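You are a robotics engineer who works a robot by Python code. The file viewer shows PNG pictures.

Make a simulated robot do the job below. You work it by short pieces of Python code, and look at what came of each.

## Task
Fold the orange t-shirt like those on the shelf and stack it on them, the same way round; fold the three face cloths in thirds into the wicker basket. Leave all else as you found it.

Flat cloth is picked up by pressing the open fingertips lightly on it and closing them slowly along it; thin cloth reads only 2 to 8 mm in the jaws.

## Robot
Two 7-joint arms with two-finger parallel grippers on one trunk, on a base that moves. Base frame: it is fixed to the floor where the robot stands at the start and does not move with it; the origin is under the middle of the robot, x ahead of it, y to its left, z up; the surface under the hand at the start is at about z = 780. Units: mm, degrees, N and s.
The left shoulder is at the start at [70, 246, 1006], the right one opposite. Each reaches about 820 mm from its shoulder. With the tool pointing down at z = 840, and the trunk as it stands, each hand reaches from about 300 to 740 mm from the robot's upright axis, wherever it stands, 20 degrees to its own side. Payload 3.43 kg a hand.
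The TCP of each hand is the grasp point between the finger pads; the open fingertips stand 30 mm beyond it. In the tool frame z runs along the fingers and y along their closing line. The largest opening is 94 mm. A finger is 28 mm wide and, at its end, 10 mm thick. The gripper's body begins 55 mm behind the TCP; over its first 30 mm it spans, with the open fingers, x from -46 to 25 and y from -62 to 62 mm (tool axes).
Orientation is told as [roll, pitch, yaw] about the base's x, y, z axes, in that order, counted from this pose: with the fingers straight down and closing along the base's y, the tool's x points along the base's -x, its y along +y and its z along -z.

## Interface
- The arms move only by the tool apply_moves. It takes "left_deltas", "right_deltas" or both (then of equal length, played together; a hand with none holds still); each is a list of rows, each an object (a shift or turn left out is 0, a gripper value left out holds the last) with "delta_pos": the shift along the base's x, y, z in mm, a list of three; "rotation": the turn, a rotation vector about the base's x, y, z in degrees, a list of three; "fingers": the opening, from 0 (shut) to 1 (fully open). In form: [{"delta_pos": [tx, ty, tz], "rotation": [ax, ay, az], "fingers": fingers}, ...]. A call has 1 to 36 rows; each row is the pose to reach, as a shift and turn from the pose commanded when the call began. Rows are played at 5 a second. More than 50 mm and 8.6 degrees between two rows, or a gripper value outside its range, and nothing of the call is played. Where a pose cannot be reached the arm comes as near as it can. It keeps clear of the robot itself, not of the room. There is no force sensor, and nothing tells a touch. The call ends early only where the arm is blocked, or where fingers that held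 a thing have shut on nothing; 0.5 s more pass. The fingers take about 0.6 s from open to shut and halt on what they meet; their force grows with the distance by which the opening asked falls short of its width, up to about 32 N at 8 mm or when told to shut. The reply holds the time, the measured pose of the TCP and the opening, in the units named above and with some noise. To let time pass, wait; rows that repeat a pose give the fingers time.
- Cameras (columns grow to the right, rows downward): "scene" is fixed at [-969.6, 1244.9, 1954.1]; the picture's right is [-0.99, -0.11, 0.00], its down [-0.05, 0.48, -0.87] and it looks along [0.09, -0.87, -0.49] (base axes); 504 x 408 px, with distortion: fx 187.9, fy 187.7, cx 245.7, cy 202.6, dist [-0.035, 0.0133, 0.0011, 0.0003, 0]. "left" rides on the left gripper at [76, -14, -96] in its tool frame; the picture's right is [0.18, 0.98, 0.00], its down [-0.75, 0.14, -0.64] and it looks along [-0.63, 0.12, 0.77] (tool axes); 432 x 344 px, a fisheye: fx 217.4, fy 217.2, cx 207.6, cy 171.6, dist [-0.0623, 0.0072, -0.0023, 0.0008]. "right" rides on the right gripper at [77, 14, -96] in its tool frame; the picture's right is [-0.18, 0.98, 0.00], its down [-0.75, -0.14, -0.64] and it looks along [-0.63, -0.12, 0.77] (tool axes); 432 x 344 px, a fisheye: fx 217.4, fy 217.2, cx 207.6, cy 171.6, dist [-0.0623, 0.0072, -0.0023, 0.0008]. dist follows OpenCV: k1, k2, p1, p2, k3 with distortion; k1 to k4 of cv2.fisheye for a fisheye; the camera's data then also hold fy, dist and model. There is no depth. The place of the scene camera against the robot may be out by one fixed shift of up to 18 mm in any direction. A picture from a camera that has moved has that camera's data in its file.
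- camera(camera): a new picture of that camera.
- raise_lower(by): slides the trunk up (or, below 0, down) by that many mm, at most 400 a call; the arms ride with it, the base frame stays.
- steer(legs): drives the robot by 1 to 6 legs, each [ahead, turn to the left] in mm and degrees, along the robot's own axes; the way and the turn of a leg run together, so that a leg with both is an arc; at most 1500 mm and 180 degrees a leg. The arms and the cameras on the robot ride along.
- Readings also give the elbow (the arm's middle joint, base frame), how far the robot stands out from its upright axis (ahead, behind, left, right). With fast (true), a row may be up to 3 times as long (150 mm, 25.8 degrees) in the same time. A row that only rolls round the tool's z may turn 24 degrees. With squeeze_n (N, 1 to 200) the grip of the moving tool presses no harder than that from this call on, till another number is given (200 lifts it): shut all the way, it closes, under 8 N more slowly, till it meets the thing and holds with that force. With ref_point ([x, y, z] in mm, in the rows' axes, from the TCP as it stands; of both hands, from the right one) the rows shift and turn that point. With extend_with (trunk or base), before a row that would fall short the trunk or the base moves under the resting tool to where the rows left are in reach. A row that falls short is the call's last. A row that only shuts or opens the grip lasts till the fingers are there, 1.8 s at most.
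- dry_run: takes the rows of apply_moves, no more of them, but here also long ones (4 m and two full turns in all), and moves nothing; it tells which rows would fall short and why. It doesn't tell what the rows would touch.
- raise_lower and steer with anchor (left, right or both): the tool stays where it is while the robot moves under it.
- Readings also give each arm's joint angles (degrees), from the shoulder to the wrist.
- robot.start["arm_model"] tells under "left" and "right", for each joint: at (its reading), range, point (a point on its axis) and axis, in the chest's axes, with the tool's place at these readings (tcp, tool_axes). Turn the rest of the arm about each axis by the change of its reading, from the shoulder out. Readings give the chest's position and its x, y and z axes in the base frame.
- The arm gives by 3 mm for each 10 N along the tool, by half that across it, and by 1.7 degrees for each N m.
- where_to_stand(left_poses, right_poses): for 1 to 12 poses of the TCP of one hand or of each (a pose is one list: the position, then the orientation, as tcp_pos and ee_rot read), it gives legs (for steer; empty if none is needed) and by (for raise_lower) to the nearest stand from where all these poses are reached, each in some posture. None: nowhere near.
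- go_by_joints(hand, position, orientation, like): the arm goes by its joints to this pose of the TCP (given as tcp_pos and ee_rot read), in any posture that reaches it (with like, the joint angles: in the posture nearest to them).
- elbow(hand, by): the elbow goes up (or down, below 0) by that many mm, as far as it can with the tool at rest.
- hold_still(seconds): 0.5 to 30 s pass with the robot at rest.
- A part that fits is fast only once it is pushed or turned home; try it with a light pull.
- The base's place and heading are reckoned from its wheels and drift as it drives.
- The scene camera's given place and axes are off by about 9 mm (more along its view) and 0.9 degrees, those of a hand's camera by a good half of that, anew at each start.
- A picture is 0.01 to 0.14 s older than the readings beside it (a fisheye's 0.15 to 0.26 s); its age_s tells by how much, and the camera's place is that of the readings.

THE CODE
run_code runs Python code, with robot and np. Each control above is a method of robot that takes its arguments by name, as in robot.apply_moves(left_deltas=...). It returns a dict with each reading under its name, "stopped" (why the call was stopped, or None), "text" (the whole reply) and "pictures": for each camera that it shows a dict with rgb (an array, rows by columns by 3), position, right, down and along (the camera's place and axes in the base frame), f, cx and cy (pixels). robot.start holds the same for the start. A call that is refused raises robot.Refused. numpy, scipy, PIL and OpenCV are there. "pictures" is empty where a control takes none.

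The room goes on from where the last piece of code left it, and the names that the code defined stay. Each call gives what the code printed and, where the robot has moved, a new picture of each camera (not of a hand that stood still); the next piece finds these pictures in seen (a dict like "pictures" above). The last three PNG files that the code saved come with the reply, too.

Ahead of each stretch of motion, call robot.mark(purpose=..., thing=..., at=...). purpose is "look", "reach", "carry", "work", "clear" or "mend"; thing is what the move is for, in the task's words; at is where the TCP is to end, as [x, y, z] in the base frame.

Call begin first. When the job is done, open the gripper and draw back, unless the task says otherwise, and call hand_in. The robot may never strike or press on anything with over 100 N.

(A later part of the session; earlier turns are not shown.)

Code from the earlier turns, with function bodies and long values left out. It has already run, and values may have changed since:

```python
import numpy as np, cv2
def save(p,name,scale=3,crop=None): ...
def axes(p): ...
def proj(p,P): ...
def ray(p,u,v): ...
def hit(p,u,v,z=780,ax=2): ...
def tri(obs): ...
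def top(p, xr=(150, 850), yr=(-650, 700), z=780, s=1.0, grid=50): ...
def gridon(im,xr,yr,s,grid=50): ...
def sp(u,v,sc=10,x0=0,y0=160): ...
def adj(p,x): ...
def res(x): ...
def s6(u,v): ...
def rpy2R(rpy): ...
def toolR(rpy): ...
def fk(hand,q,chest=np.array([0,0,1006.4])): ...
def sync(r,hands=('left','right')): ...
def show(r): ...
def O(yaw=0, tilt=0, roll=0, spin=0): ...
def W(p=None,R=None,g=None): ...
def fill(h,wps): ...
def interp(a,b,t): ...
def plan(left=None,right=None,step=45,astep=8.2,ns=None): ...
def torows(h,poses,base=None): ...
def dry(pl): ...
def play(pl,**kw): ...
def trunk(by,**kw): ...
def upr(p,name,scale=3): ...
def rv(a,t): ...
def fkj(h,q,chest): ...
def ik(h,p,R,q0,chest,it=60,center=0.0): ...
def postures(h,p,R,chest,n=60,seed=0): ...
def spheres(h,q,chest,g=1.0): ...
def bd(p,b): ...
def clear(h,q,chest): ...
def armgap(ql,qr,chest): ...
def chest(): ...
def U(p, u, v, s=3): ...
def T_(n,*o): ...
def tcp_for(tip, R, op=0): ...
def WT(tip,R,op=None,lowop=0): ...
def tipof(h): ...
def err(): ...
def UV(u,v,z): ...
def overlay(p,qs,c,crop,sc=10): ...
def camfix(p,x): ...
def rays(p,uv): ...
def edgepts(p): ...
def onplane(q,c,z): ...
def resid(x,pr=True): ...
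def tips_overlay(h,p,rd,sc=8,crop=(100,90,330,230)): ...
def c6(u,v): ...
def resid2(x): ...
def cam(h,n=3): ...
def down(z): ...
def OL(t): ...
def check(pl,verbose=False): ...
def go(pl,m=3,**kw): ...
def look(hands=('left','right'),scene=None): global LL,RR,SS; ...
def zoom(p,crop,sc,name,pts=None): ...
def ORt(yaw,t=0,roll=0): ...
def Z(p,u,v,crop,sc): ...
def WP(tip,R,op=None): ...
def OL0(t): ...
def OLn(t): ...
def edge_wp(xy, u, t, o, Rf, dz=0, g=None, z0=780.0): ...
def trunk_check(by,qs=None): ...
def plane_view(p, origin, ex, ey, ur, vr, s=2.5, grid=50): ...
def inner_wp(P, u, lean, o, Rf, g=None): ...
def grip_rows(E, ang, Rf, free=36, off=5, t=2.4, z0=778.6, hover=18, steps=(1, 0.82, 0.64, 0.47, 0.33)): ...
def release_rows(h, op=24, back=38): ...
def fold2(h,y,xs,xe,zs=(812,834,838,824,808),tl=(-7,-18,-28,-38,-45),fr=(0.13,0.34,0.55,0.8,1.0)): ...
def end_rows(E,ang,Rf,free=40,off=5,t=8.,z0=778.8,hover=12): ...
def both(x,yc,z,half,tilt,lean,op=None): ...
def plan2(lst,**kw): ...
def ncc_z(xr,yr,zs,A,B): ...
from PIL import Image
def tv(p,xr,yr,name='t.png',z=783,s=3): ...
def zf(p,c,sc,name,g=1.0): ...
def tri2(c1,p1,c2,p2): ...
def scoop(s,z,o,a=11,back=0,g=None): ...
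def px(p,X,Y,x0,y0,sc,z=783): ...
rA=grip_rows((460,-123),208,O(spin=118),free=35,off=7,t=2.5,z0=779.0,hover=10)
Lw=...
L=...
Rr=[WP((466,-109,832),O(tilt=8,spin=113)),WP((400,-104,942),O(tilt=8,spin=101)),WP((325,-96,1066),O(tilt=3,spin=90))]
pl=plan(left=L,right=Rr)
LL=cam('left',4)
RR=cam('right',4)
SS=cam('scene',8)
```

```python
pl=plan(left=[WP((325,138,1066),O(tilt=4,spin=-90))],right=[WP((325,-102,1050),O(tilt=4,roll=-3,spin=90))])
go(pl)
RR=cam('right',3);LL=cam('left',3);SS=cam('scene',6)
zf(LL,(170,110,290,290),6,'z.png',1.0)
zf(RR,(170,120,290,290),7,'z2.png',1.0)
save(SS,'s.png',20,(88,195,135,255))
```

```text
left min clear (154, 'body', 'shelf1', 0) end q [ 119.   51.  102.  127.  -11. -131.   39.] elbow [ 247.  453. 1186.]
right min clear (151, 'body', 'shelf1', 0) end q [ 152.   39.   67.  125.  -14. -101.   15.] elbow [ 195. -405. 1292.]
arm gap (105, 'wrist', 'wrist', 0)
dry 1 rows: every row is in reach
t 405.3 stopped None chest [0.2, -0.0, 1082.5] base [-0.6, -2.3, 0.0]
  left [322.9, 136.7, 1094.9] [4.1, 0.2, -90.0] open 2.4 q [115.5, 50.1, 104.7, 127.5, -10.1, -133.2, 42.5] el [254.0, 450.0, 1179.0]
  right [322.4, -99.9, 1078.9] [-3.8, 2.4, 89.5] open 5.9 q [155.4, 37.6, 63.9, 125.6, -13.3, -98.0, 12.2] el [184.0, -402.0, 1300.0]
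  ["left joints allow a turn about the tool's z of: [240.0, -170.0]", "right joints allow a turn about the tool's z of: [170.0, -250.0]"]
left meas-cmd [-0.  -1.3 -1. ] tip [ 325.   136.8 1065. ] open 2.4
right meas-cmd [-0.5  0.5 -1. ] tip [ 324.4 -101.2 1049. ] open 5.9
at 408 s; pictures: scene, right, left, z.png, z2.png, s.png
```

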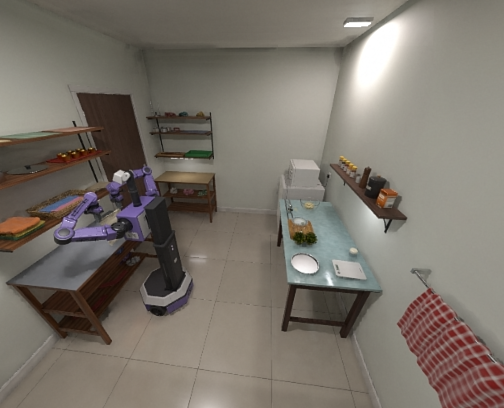

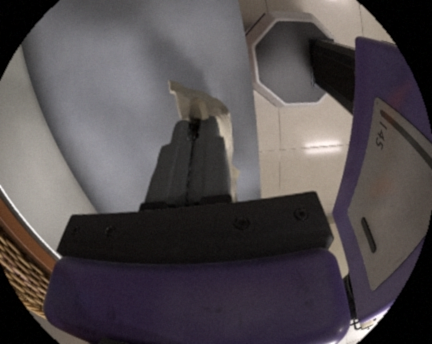

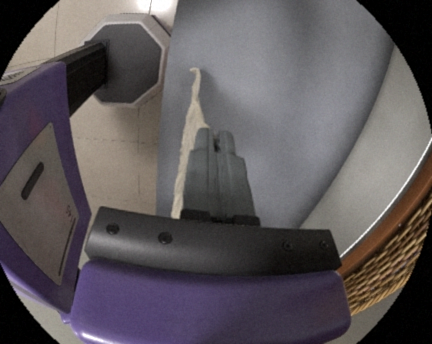

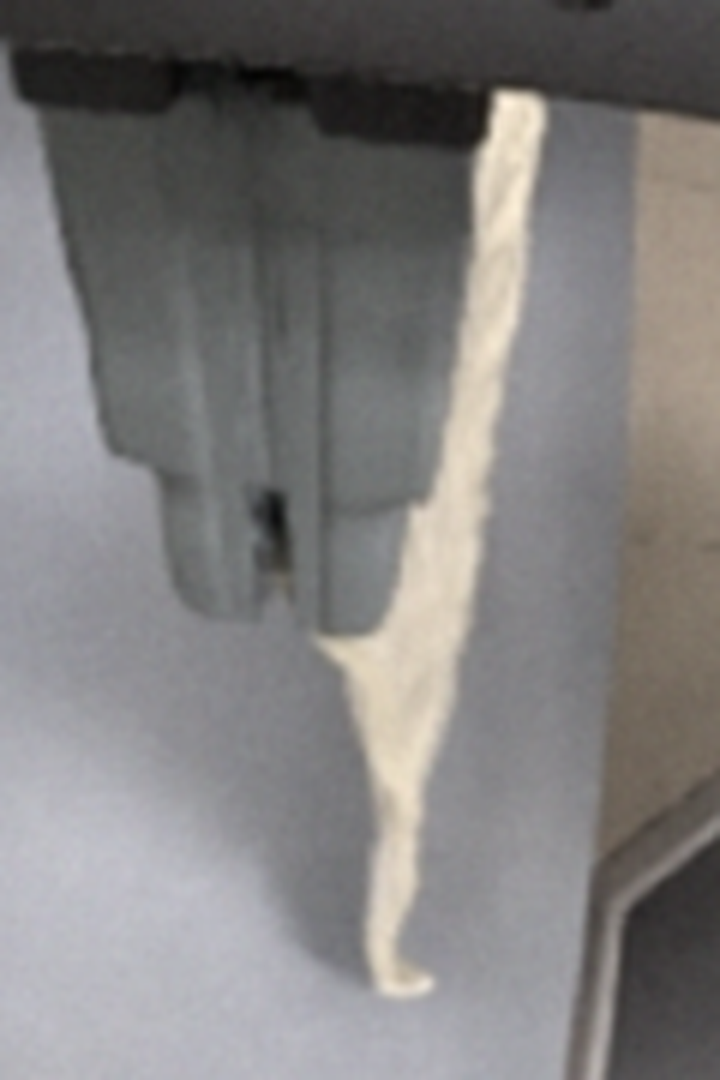

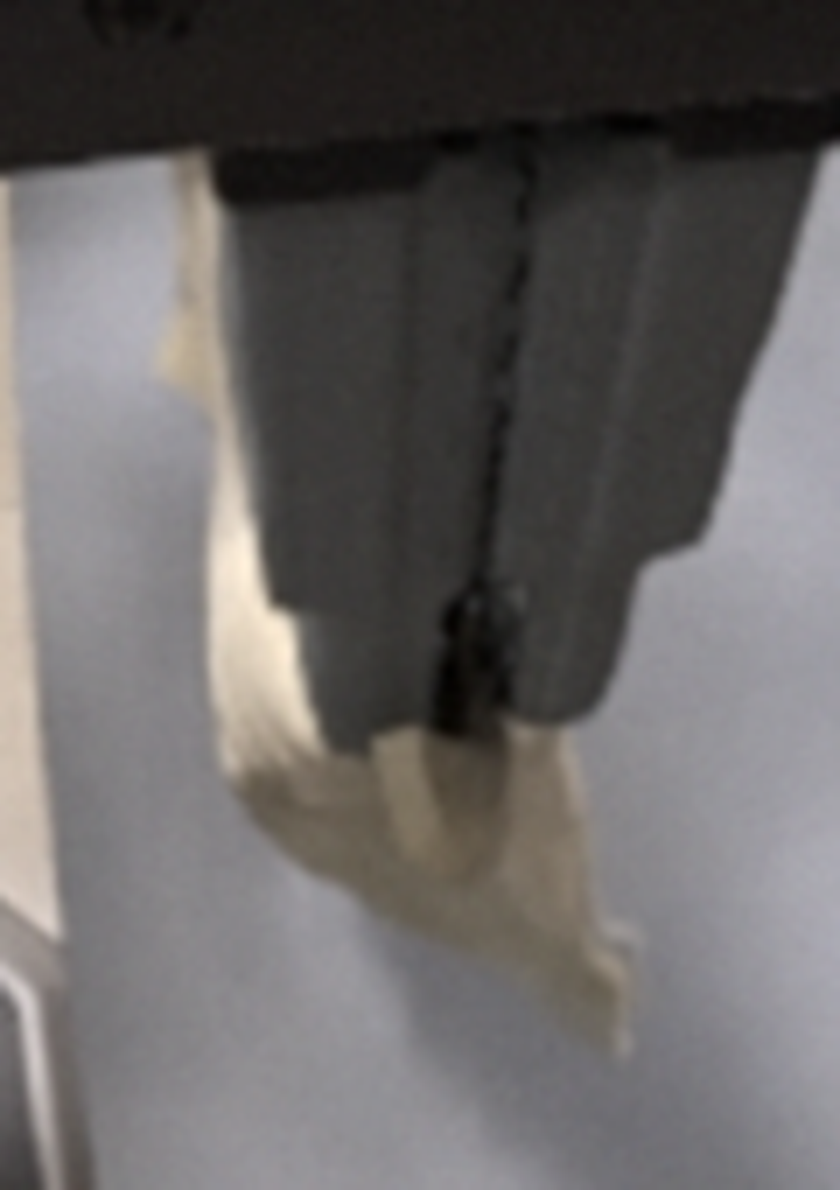

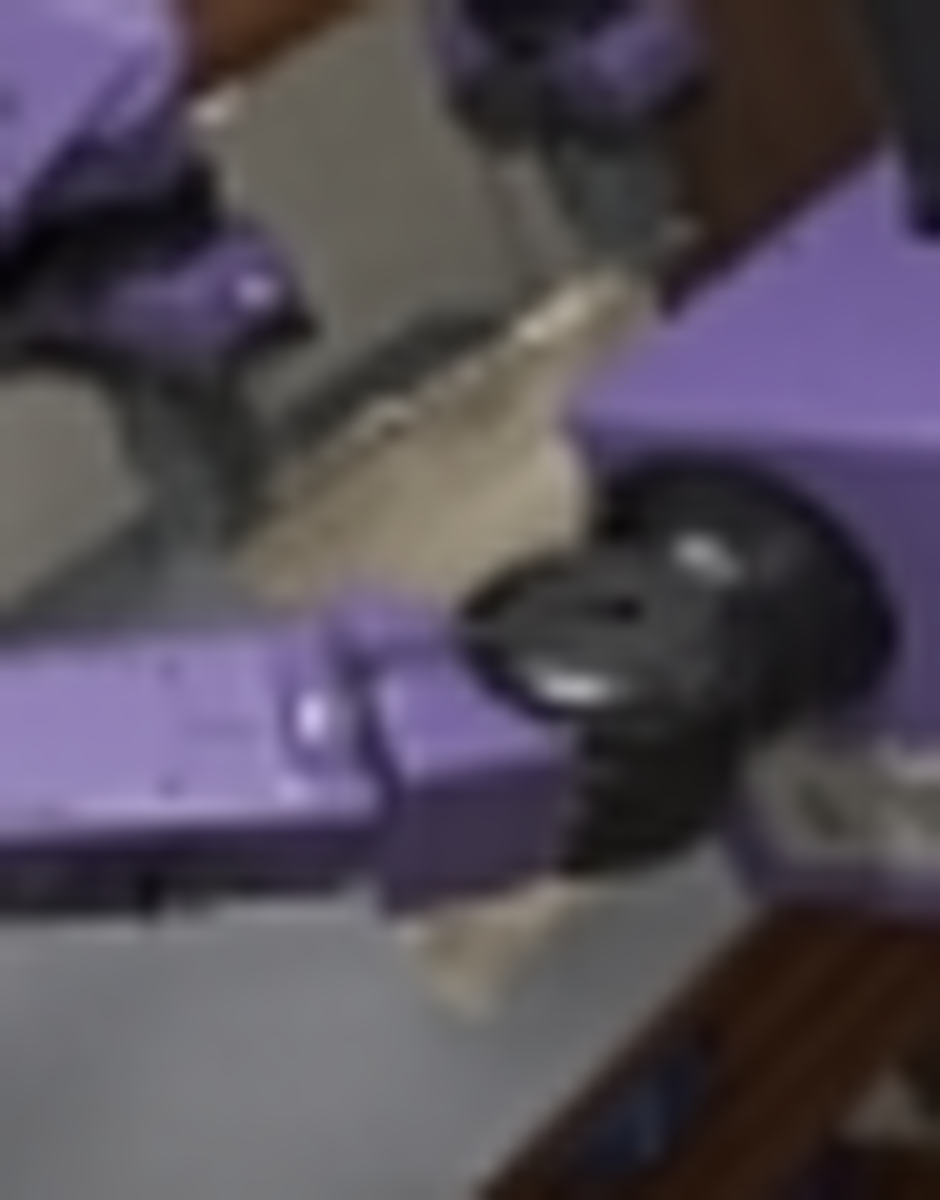

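```python
a=top(LL,(250,420),(0,200),808,4,50);b=top(RR,(250,420),(-170,30),808,4,50)
Image.fromarray(np.hstack([a,b])).save('t.png')
Cl=px(LL,400,985,170,110,6,808);print(Cl)
Cs=hit(SS,88+485/20-.5,195+1010/20-.5,808);print(Cs)
print(tri2(LL['position'],Cl,SS['position'],Cs))
```

```text
[320.21518637 130.97203446 808.        ]
[311.76186952 135.81525739 808.        ]
(array([320.4, 128.9, 800.4]), np.float64(0.8))
at 408 s; pictures: t.png
```

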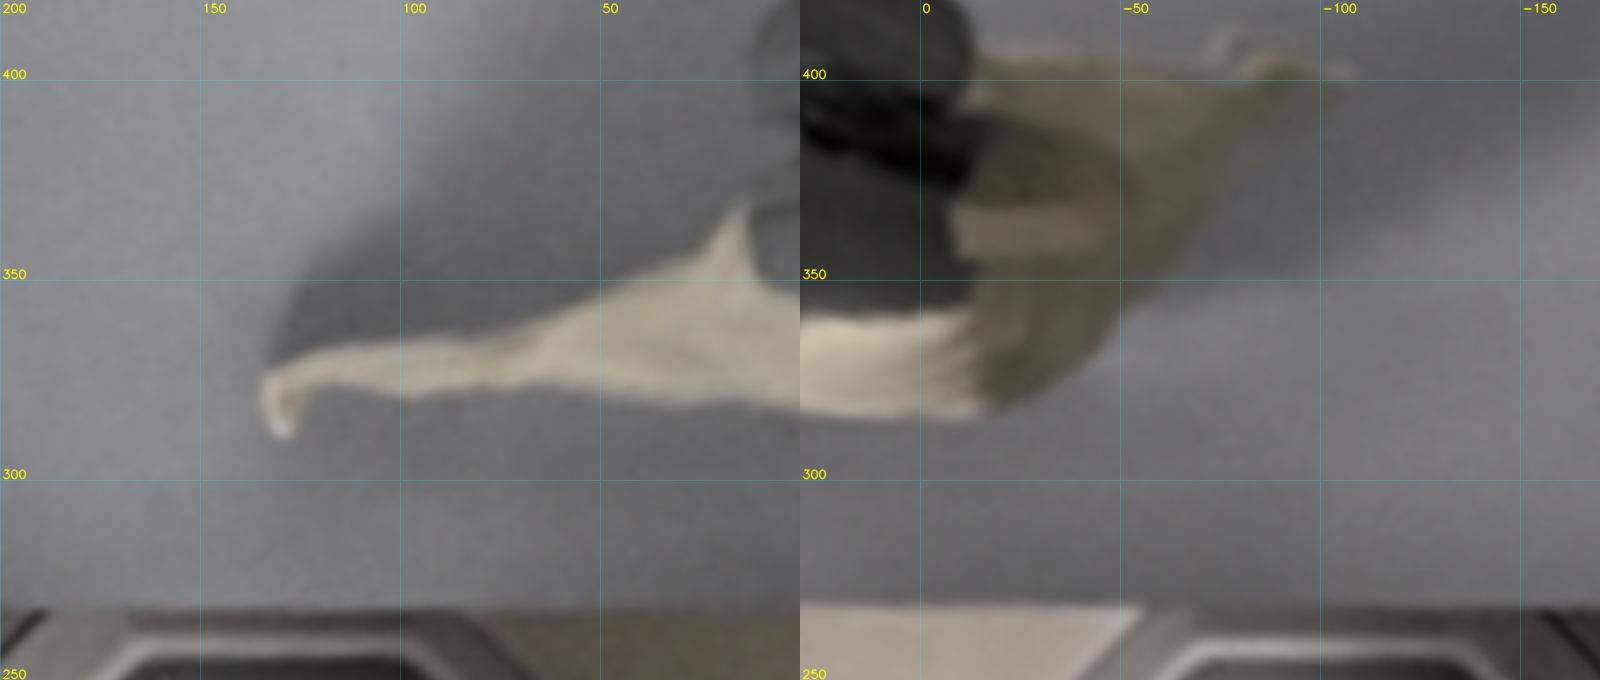

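```python
pl=plan(left=[WP((312,138,1063),O(tilt=2,spin=-90))],right=[WP((304,-103,1046),O(tilt=2,roll=-11,spin=86))],step=12,astep=4)
print(len(pl['left']))
go(pl)
RR=cam('right',3);LL=cam('left',3)
RR=cam('right',2)
a=top(LL,(250,420),(0,200),803,4,50);b=top(RR,(250,420),(-170,30),803,4,50)
Image.fromarray(np.hstack([a,b])).save('t.png')
zf(RR,(170,120,290,310),6,'z2.png',1.0)
```

```text
3
left min clear (156, 'body', 'shelf1', 0) end q [ 124.   52.   96.  129.  -10. -126.   36.] elbow [ 235.  456. 1199.]
right min clear (155, 'body', 'shelf1', 0) end q [ 150.   33.   71.  125.   -9. -109.   28.] elbow [ 207. -382. 1300.]
arm gap (76, 'wrist', 'wrist', 2)
dry 3 rows: every row is in reach
t 409.6 stopped None chest [0.2, -0.0, 1082.3] base [-0.6, -2.3, 0.0]
  left [310.7, 136.9, 1092.0] [2.2, 0.0, -89.9] open 2.4 q [115.9, 50.7, 104.6, 128.8, -8.1, -132.4, 43.1] el [252.0, 452.0, 1179.0]
  right [302.5, -96.7, 1074.2] [-2.9, 10.4, 85.3] open 4.6 q [155.8, 31.6, 65.5, 125.3, -8.0, -104.3, 22.1] el [188.0, -375.0, 1315.0]
  ["left joints allow a turn about the tool's z of: [240.0, -170.0]", "right joints allow a turn about the tool's z of: [160.0, -260.0]"]
left meas-cmd [-0.3 -1.1 -1. ] tip [ 311.9  136.9 1062. ] open 2.4
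right meas-cmd [-0.5  0.6 -1.2] tip [ 303.6 -102.2 1044.7] open 4.6
at 412 s; pictures: scene, right, left, t.png, z2.png
```

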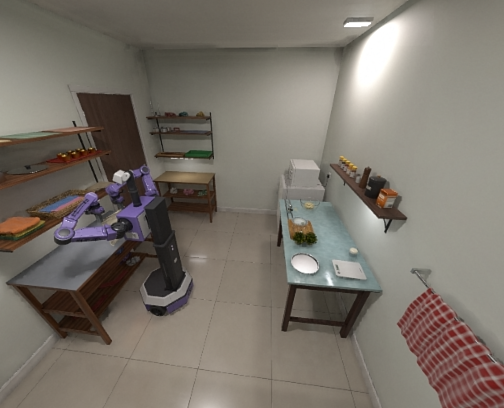

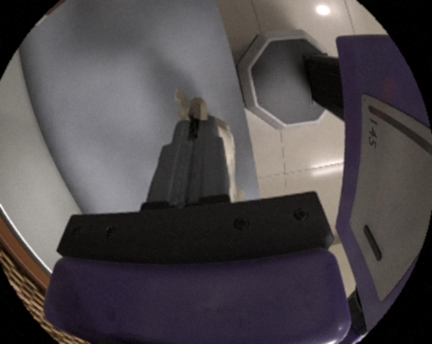

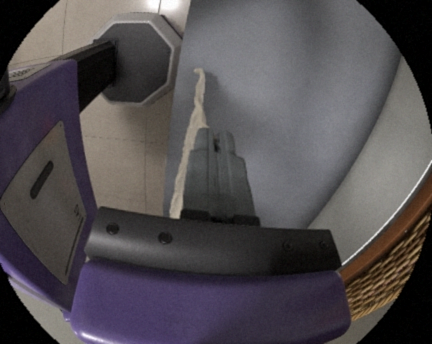

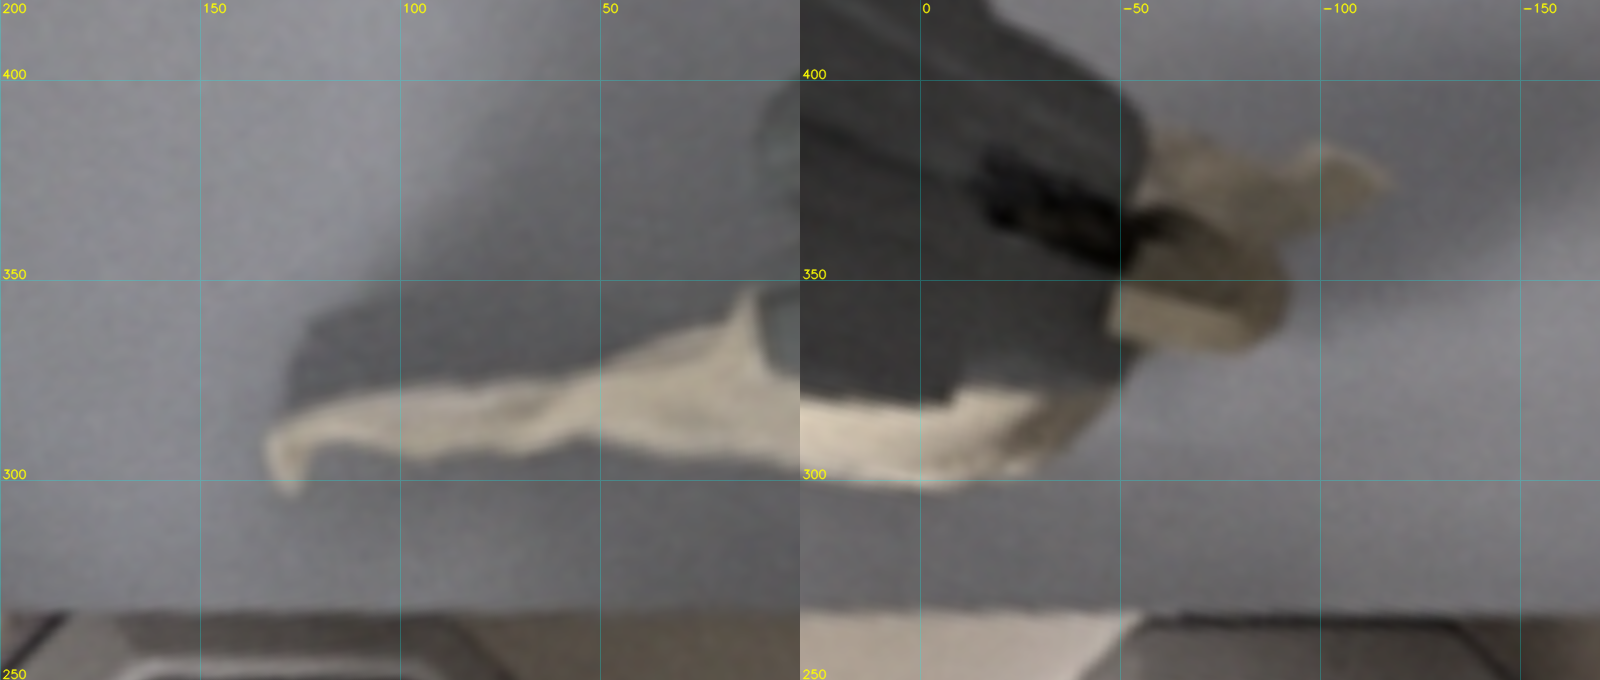

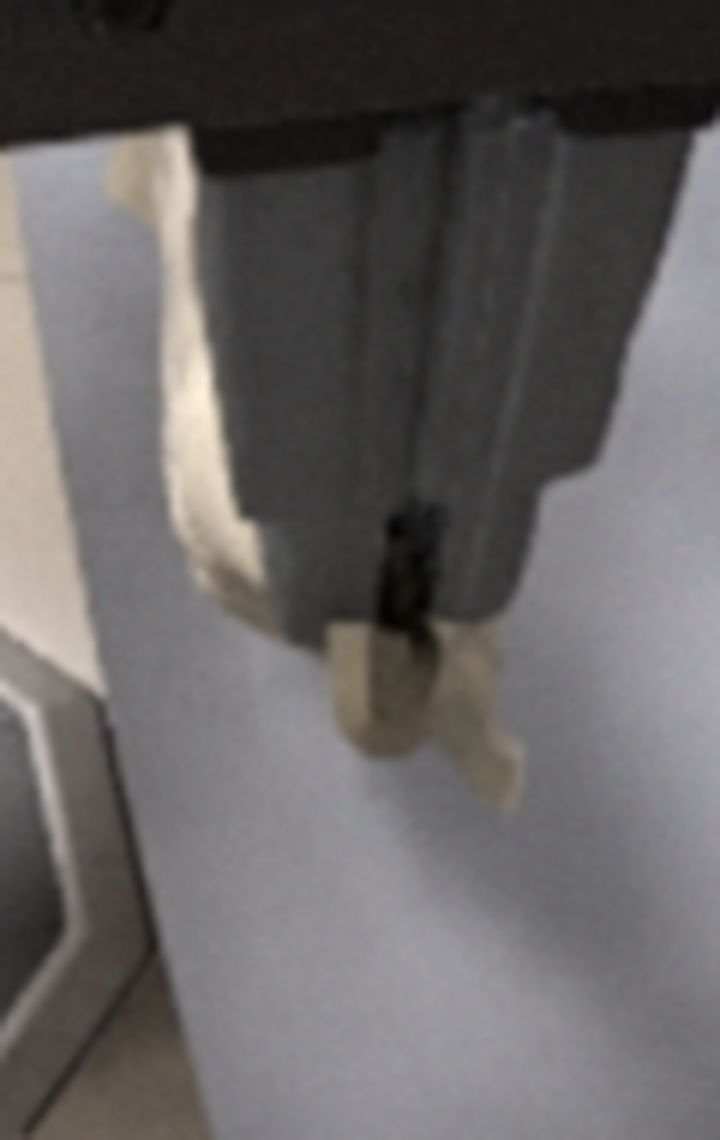

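```python
path=[(322,1028,3,-10),(362,1012,4,-9),(405,995,6,-8),(450,962,9,-6),(488,912,12,-4),(513,866,15,-3)]
L=[WP((x+(6 if i==0 else 3 if i==1 else 0),137,z+17),O(tilt=t,spin=-90)) for i,(x,z,t,r) in enumerate(path)]
Rr=[WP((x,-101.5,z),O(tilt=t,roll=r,spin=87+0.6*i)) for i,(x,z,t,r) in enumerate(path)]
pl=plan(left=L,right=Rr,step=36);print(len(pl['left']))
robot.mark(purpose='work',thing='cream face cloth',at=list(pl['left'][-1]['p']))
go(pl)
look()
a=top(LL,(280,560),(0,220),783,3.5,50);b=top(RR,(280,560),(-190,30),783,3.5,50)
Image.fromarray(np.hstack([a,b])).save('t.png')
```

```text
11
left min clear (17, 'wrist', 'shelf1', 10) end q [101.  45.  80. 112. -69. -95.   6.] elbow [ 293.  429. 1121.]
right min clear (21, 'wrist', 'shelf1', 10) end q [113.  33.  64. 108. -67. -84.   8.] elbow [ 313. -379. 1171.]
arm gap (77, 'wrist', 'wrist', 0)
dry 11 rows: every row is in reach
t 415.1 stopped None chest [0.0, -0.0, 1082.5] base [-0.6, -2.3, 0.0]
  left [504.7, 136.4, 911.0] [14.9, -0.1, -90.1] open 2.4 q [74.7, 43.3, 108.8, 111.7, -71.8, -116.8, 12.8] el [294.0, 424.0, 1031.0]
  right [504.5, -99.1, 894.2] [-14.8, 2.6, 88.9] open 4.6 q [120.8, 28.5, 55.6, 108.0, -63.6, -74.8, 5.3] el [307.0, -363.0, 1204.0]
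  ["left joints allow a turn about the tool's z of: [190.0, -160.0]", "right joints allow a turn about the tool's z of: [220.0, -190.0]"]
left meas-cmd [-0.5 -0.6 -1. ] tip [512.4 136.3 882. ] open 2.4
right meas-cmd [-0.7  0.8 -0.7] tip [ 512.1 -100.6  865.2] open 4.6
at 415 s; pictures: scene, right, left, h.png, t.png
```

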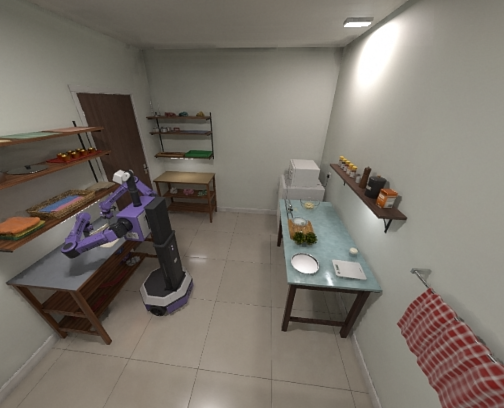

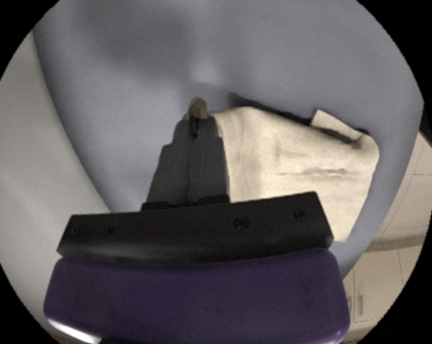

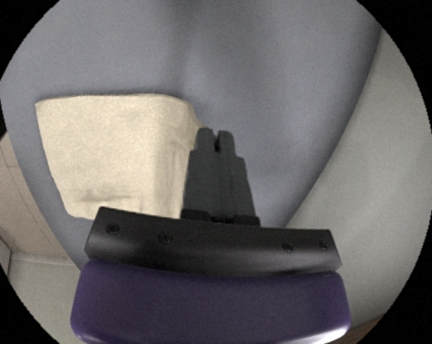

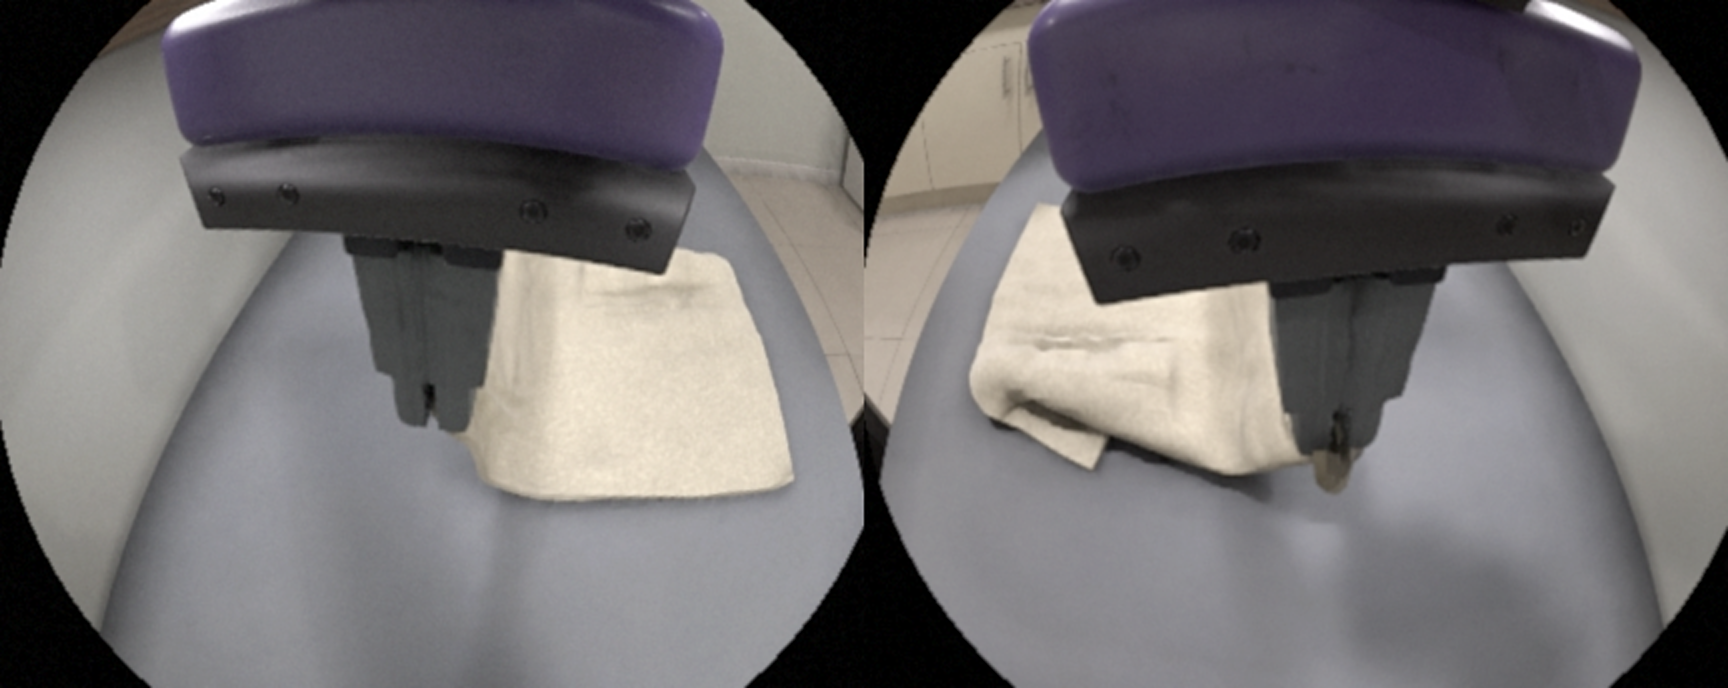

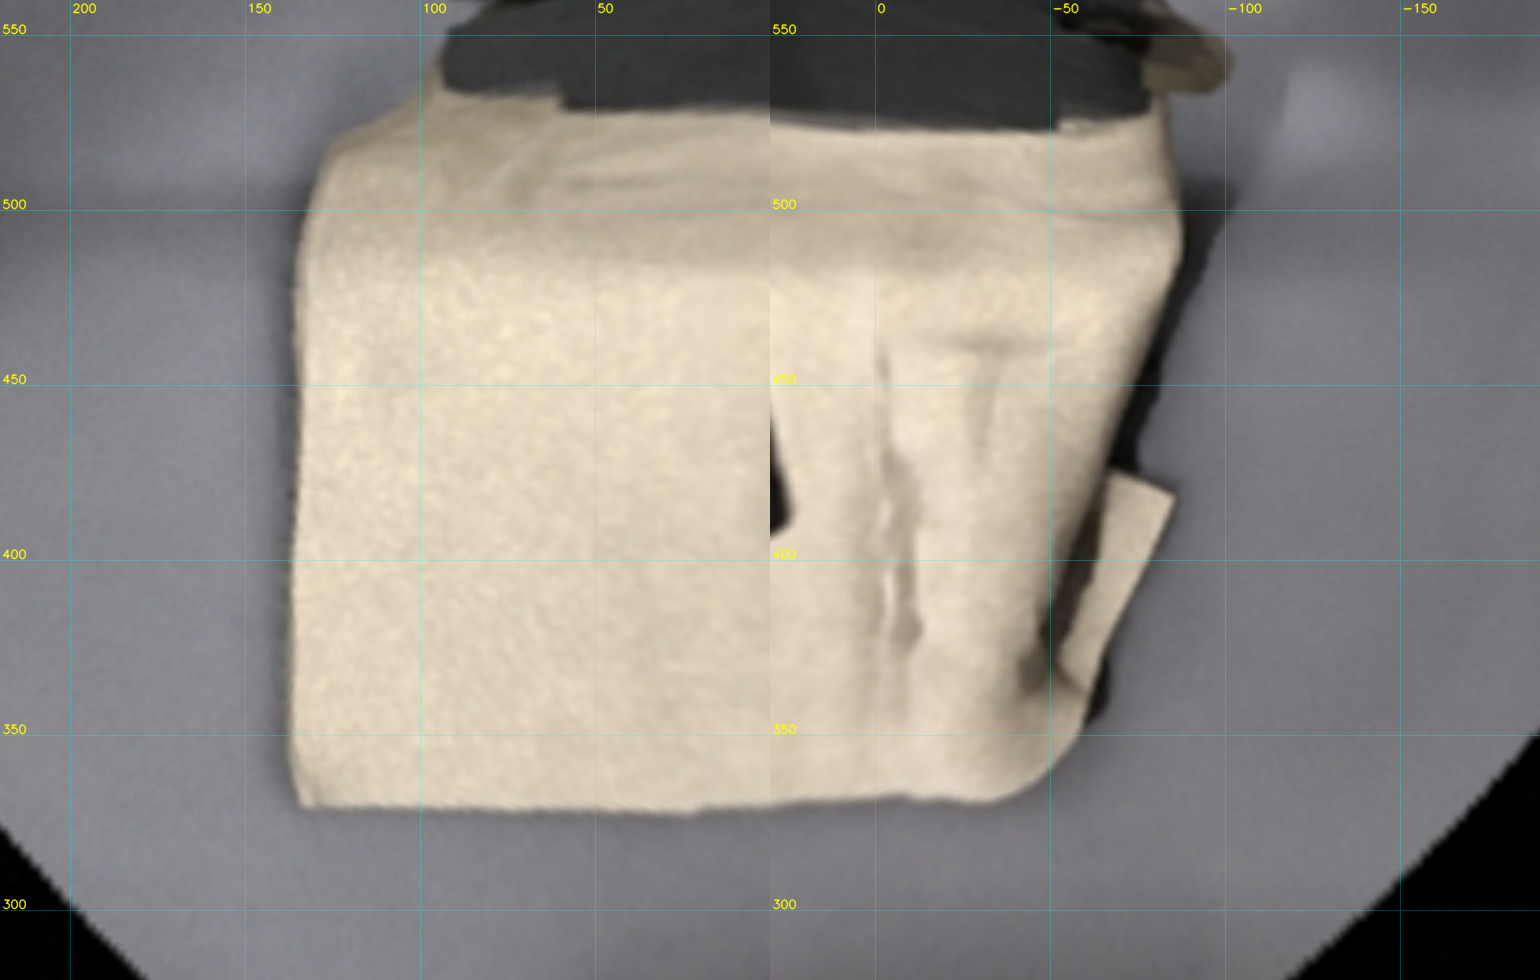

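```python
path=[(514,930,24),(516,995,35),(516,1048,44)]
L=[WP((x,137,z+16),O(tilt=t,spin=-90)) for x,z,t in path]
Rr=[WP((x,-101.5,z),O(tilt=t,roll=-3,spin=90)) for x,z,t in path]
pl=plan(left=L,right=Rr,step=36);print(len(pl['left']))
robot.mark(purpose='mend',thing='cream face cloth',at=list(pl['left'][-1]['p']))
go(pl,m=8)
RR=cam('right',3);LL=cam('left',3);RR=cam('right',2);LL=cam('left',2)
a=top(LL,(430,650),(0,200),803,4,50);b=top(RR,(430,650),(-170,30),803,4,50)
Image.fromarray(np.hstack([a,b])).save('t.png')
save(np.ascontiguousarray(np.hstack([LL['rgb'][::-1,::-1],RR['rgb'][::-1,::-1]])),'h.png',2)
SS=cam('scene',4);save(SS,'s.png',16,(65,195,125,260))
```

```text
6
left min clear (13, 'body', 'shelf1', 2) end q [ 108.   50.   98.  125.  -76. -108.   18.] elbow [ 266.  450. 1150.]
right min clear (15, 'body', 'shelf1', 3) end q [138.  37.  65. 122. -74. -86.  21.] elbow [ 244. -399. 1258.]
arm gap (104, 'wrist', 'wrist', 0)
dry 6 rows: every row is in reach
t 416.9 stopped None chest [0.4, 0.1, 1082.9] base [-0.6, -2.3, 0.0]
  left [494.4, 135.6, 1083.8] [43.8, -0.1, -90.4] open 2.4 q [88.9, 46.4, 116.7, 125.4, -76.0, -123.5, 21.9] el [289.0, 438.0, 1092.0]
  right [494.8, -99.5, 1067.7] [-43.9, 2.0, 87.9] open 4.1 q [143.4, 34.9, 60.2, 122.7, -73.8, -80.8, 20.5] el [232.0, -391.0, 1277.0]
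  ["left joints allow a turn about the tool's z of: [210.0, -150.0]", "right joints allow a turn about the tool's z of: [160.0, -200.0]"]
left meas-cmd [-0.8 -1.4 -1.8] tip [ 515.2  135.4 1062.1] open 2.4
right meas-cmd [-0.4  0.4 -1.9] tip [ 515.6 -101.  1046.1] open 4.1
at 423 s; pictures: scene, right, left, t.png, h.png, s.png
```

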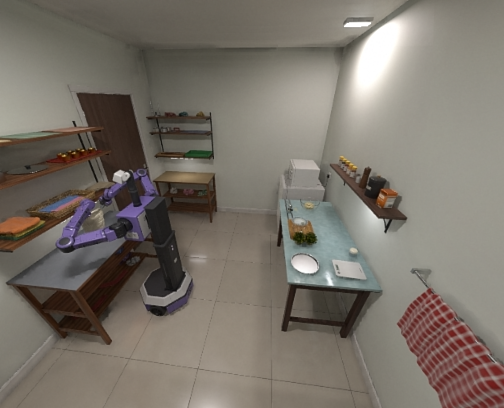

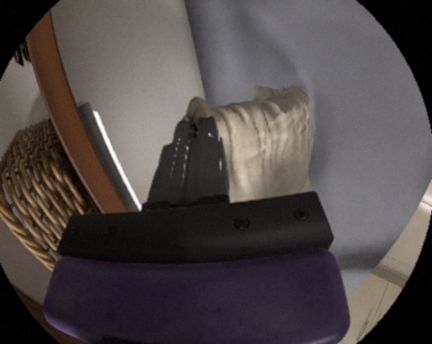

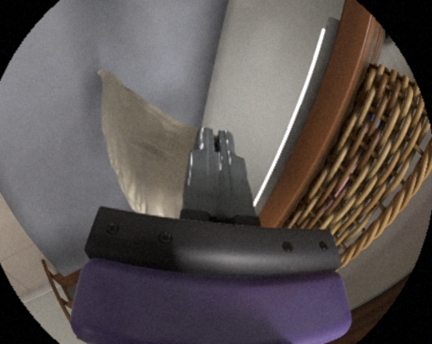

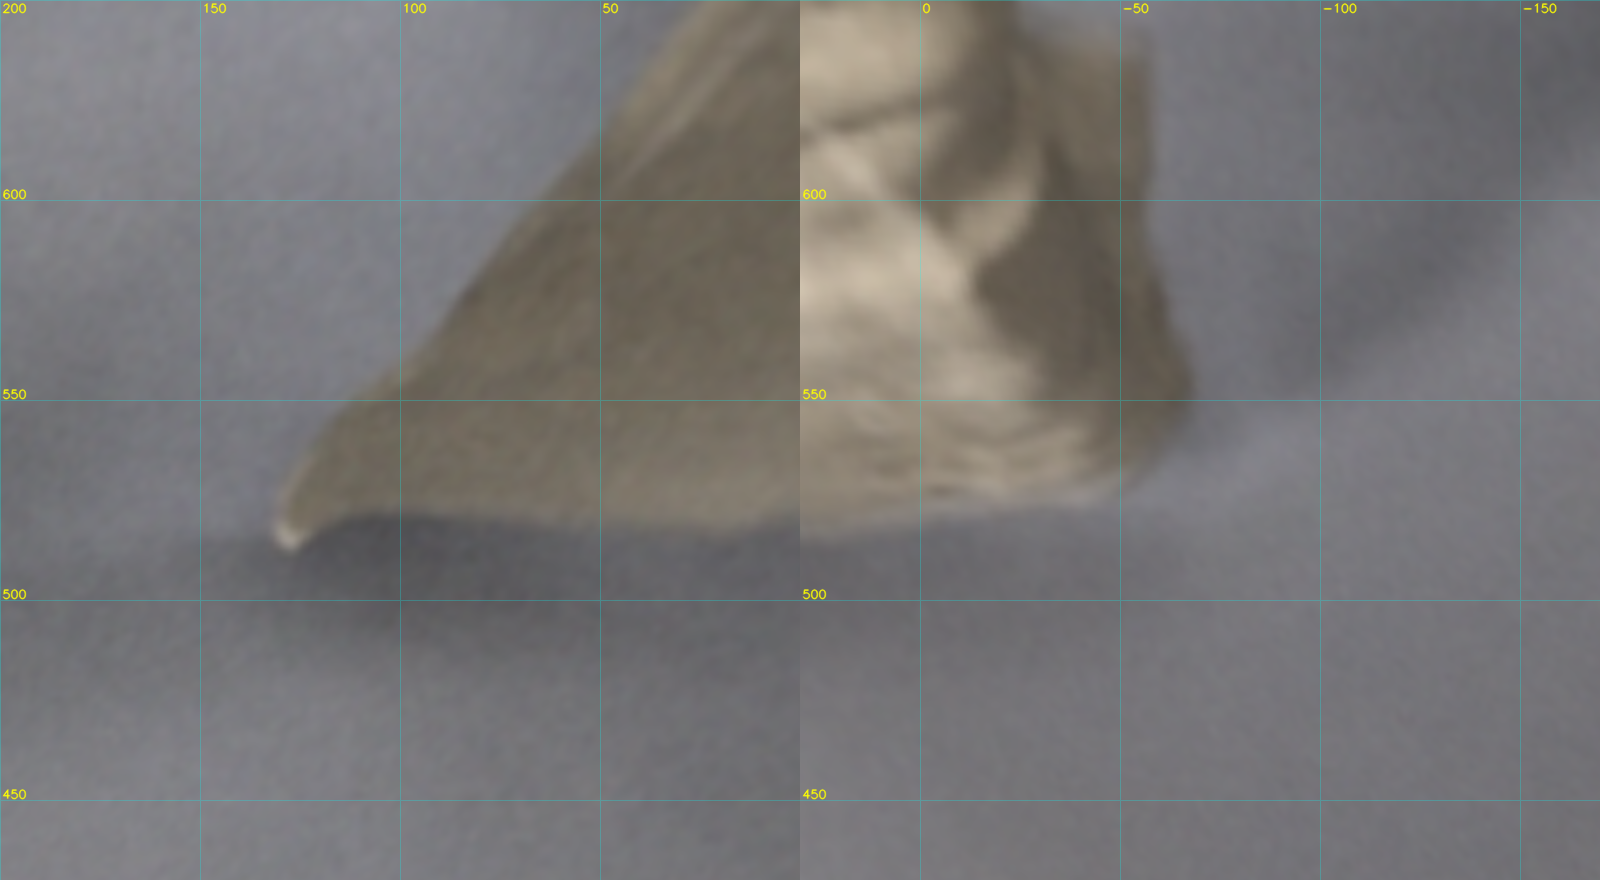

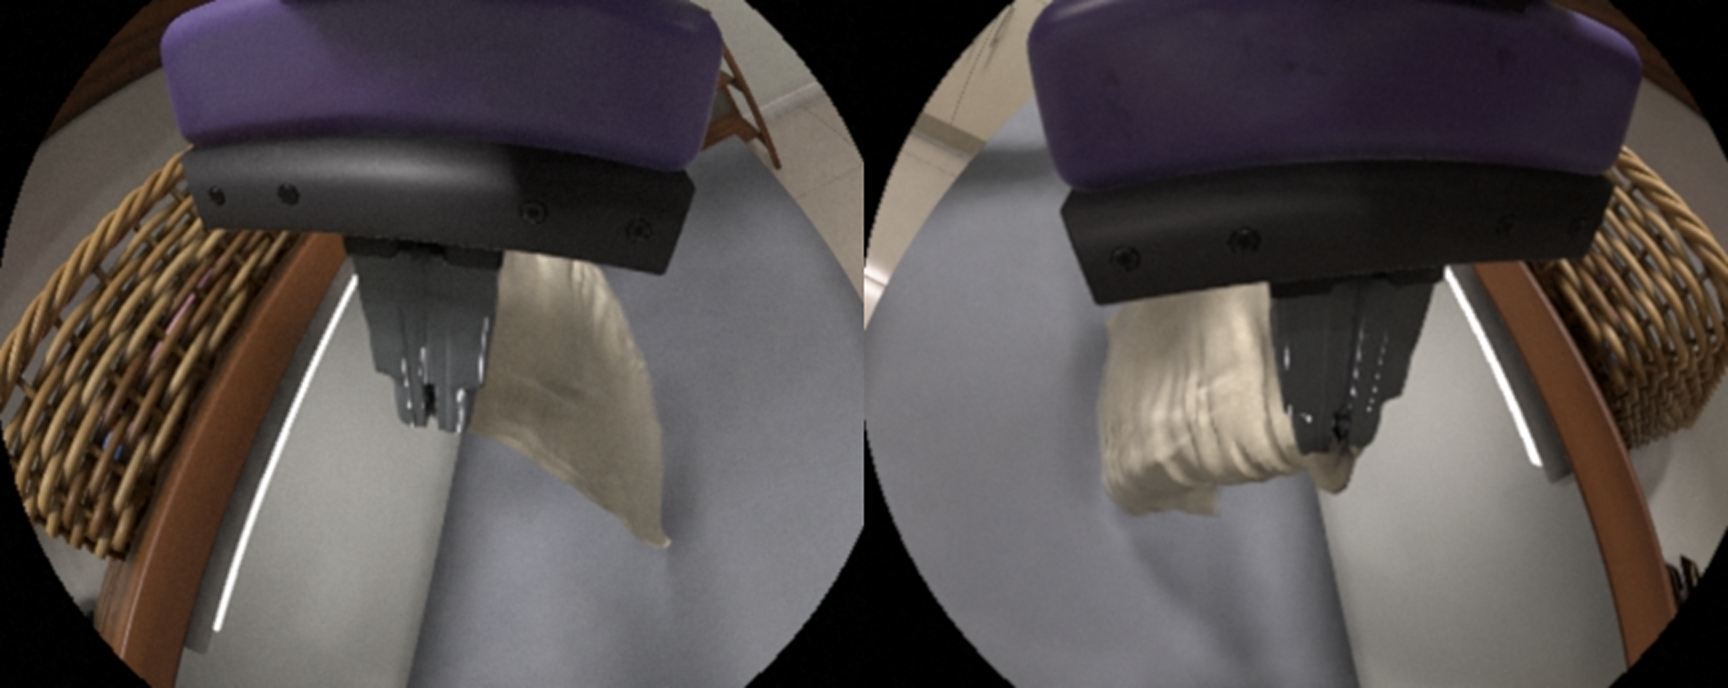

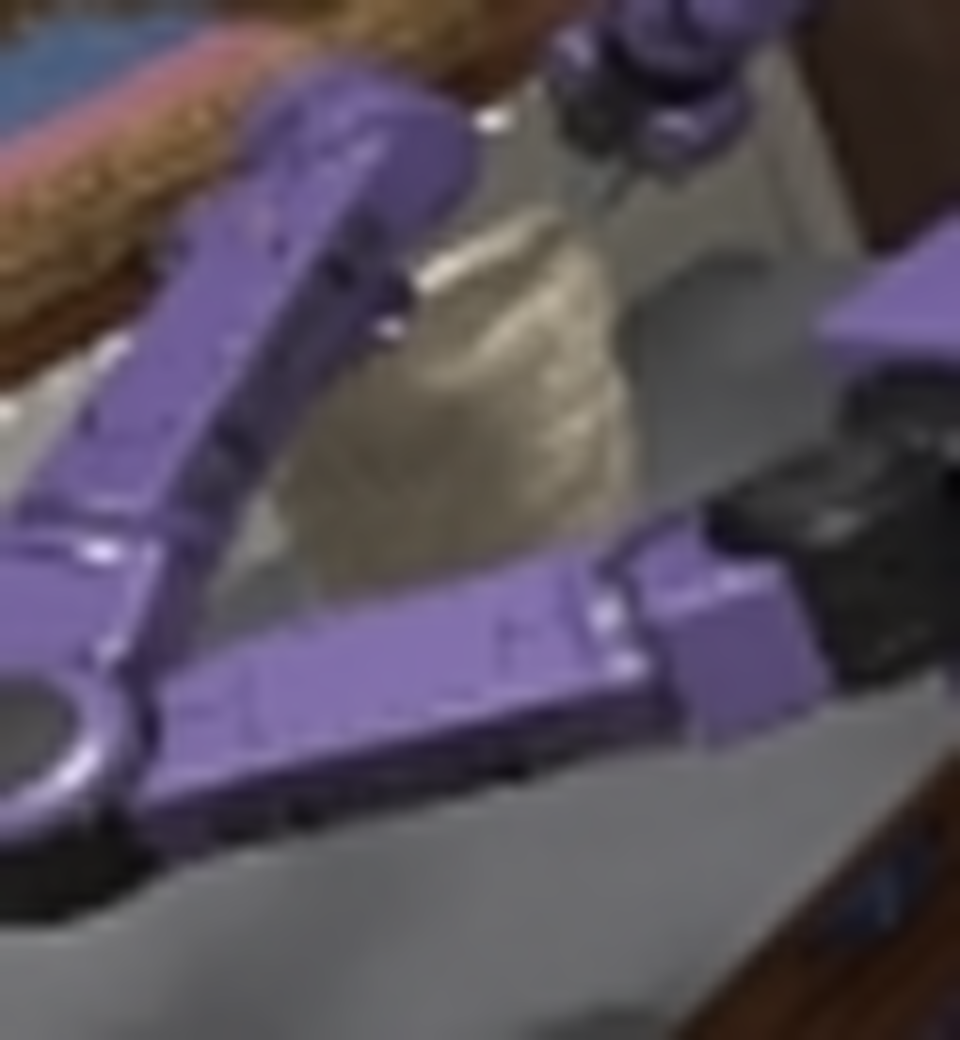

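```python
path=[(507,1024,40),(488,1000,33),(458,968,24),(420,930,13),(385,893,2),(360,864,-8)]
L=[WP((x,138+3*min(i+1,4),z+16),O(tilt=t,spin=-90)) for i,(x,z,t) in enumerate(path)]
Rr=[WP((x,-101.5+3*min(i+1,4),z),O(tilt=t,roll=-5,spin=90)) for i,(x,z,t) in enumerate(path)]
pl=plan(left=L,right=Rr,step=36);print(len(pl['left']))
robot.mark(purpose='work',thing='cream face cloth',at=list(pl['left'][-1]['p']))
go(pl,m=8)
look()
a=top(LL,(300,580),(10,230),783,3.5,50);b=top(RR,(300,580),(-180,40),783,3.5,50)
Image.fromarray(np.hstack([a,b])).save('t.png')
```

```text
10
left min clear (39, 'body', 'shelf1', 0) end q [ 103.   53.   79.  127.  -42. -106.   16.] elbow [ 264.  460. 1123.]
right min clear (33, 'body', 'shelf1', 0) end q [118.  31.  63. 120. -40. -90.  13.] elbow [ 306. -375. 1195.]
arm gap (97, 'wrist', 'wrist', 0)
dry 10 rows: every row is in reach
t 425.2 stopped None chest [-0.1, 0.0, 1081.1] base [-0.6, -2.3, 0.0]
  left [363.5, 149.1, 909.2] [-7.5, 0.1, -90.1] open 2.4 q [81.4, 52.8, 101.7, 127.1, -41.3, -123.0, 27.3] el [267.0, 459.0, 1058.0]
  right [364.0, -86.3, 893.7] [7.6, 4.6, 90.3] open 3.5 q [124.7, 28.6, 57.0, 120.3, -38.3, -83.1, 9.0] el [298.0, -363.0, 1220.0]
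  ["left joints allow a turn about the tool's z of: [230.0, -250.0]", "right joints allow a turn about the tool's z of: [220.0, -230.0]"]
left meas-cmd [-0.7 -0.9 -0.5] tip [359.6 149.2 879.5] open 2.4
right meas-cmd [-0.2  0.6  0.1] tip [360.  -88.7 864.1] open 3.5
at 425 s; pictures: scene, right, left, h.png, t.png
```

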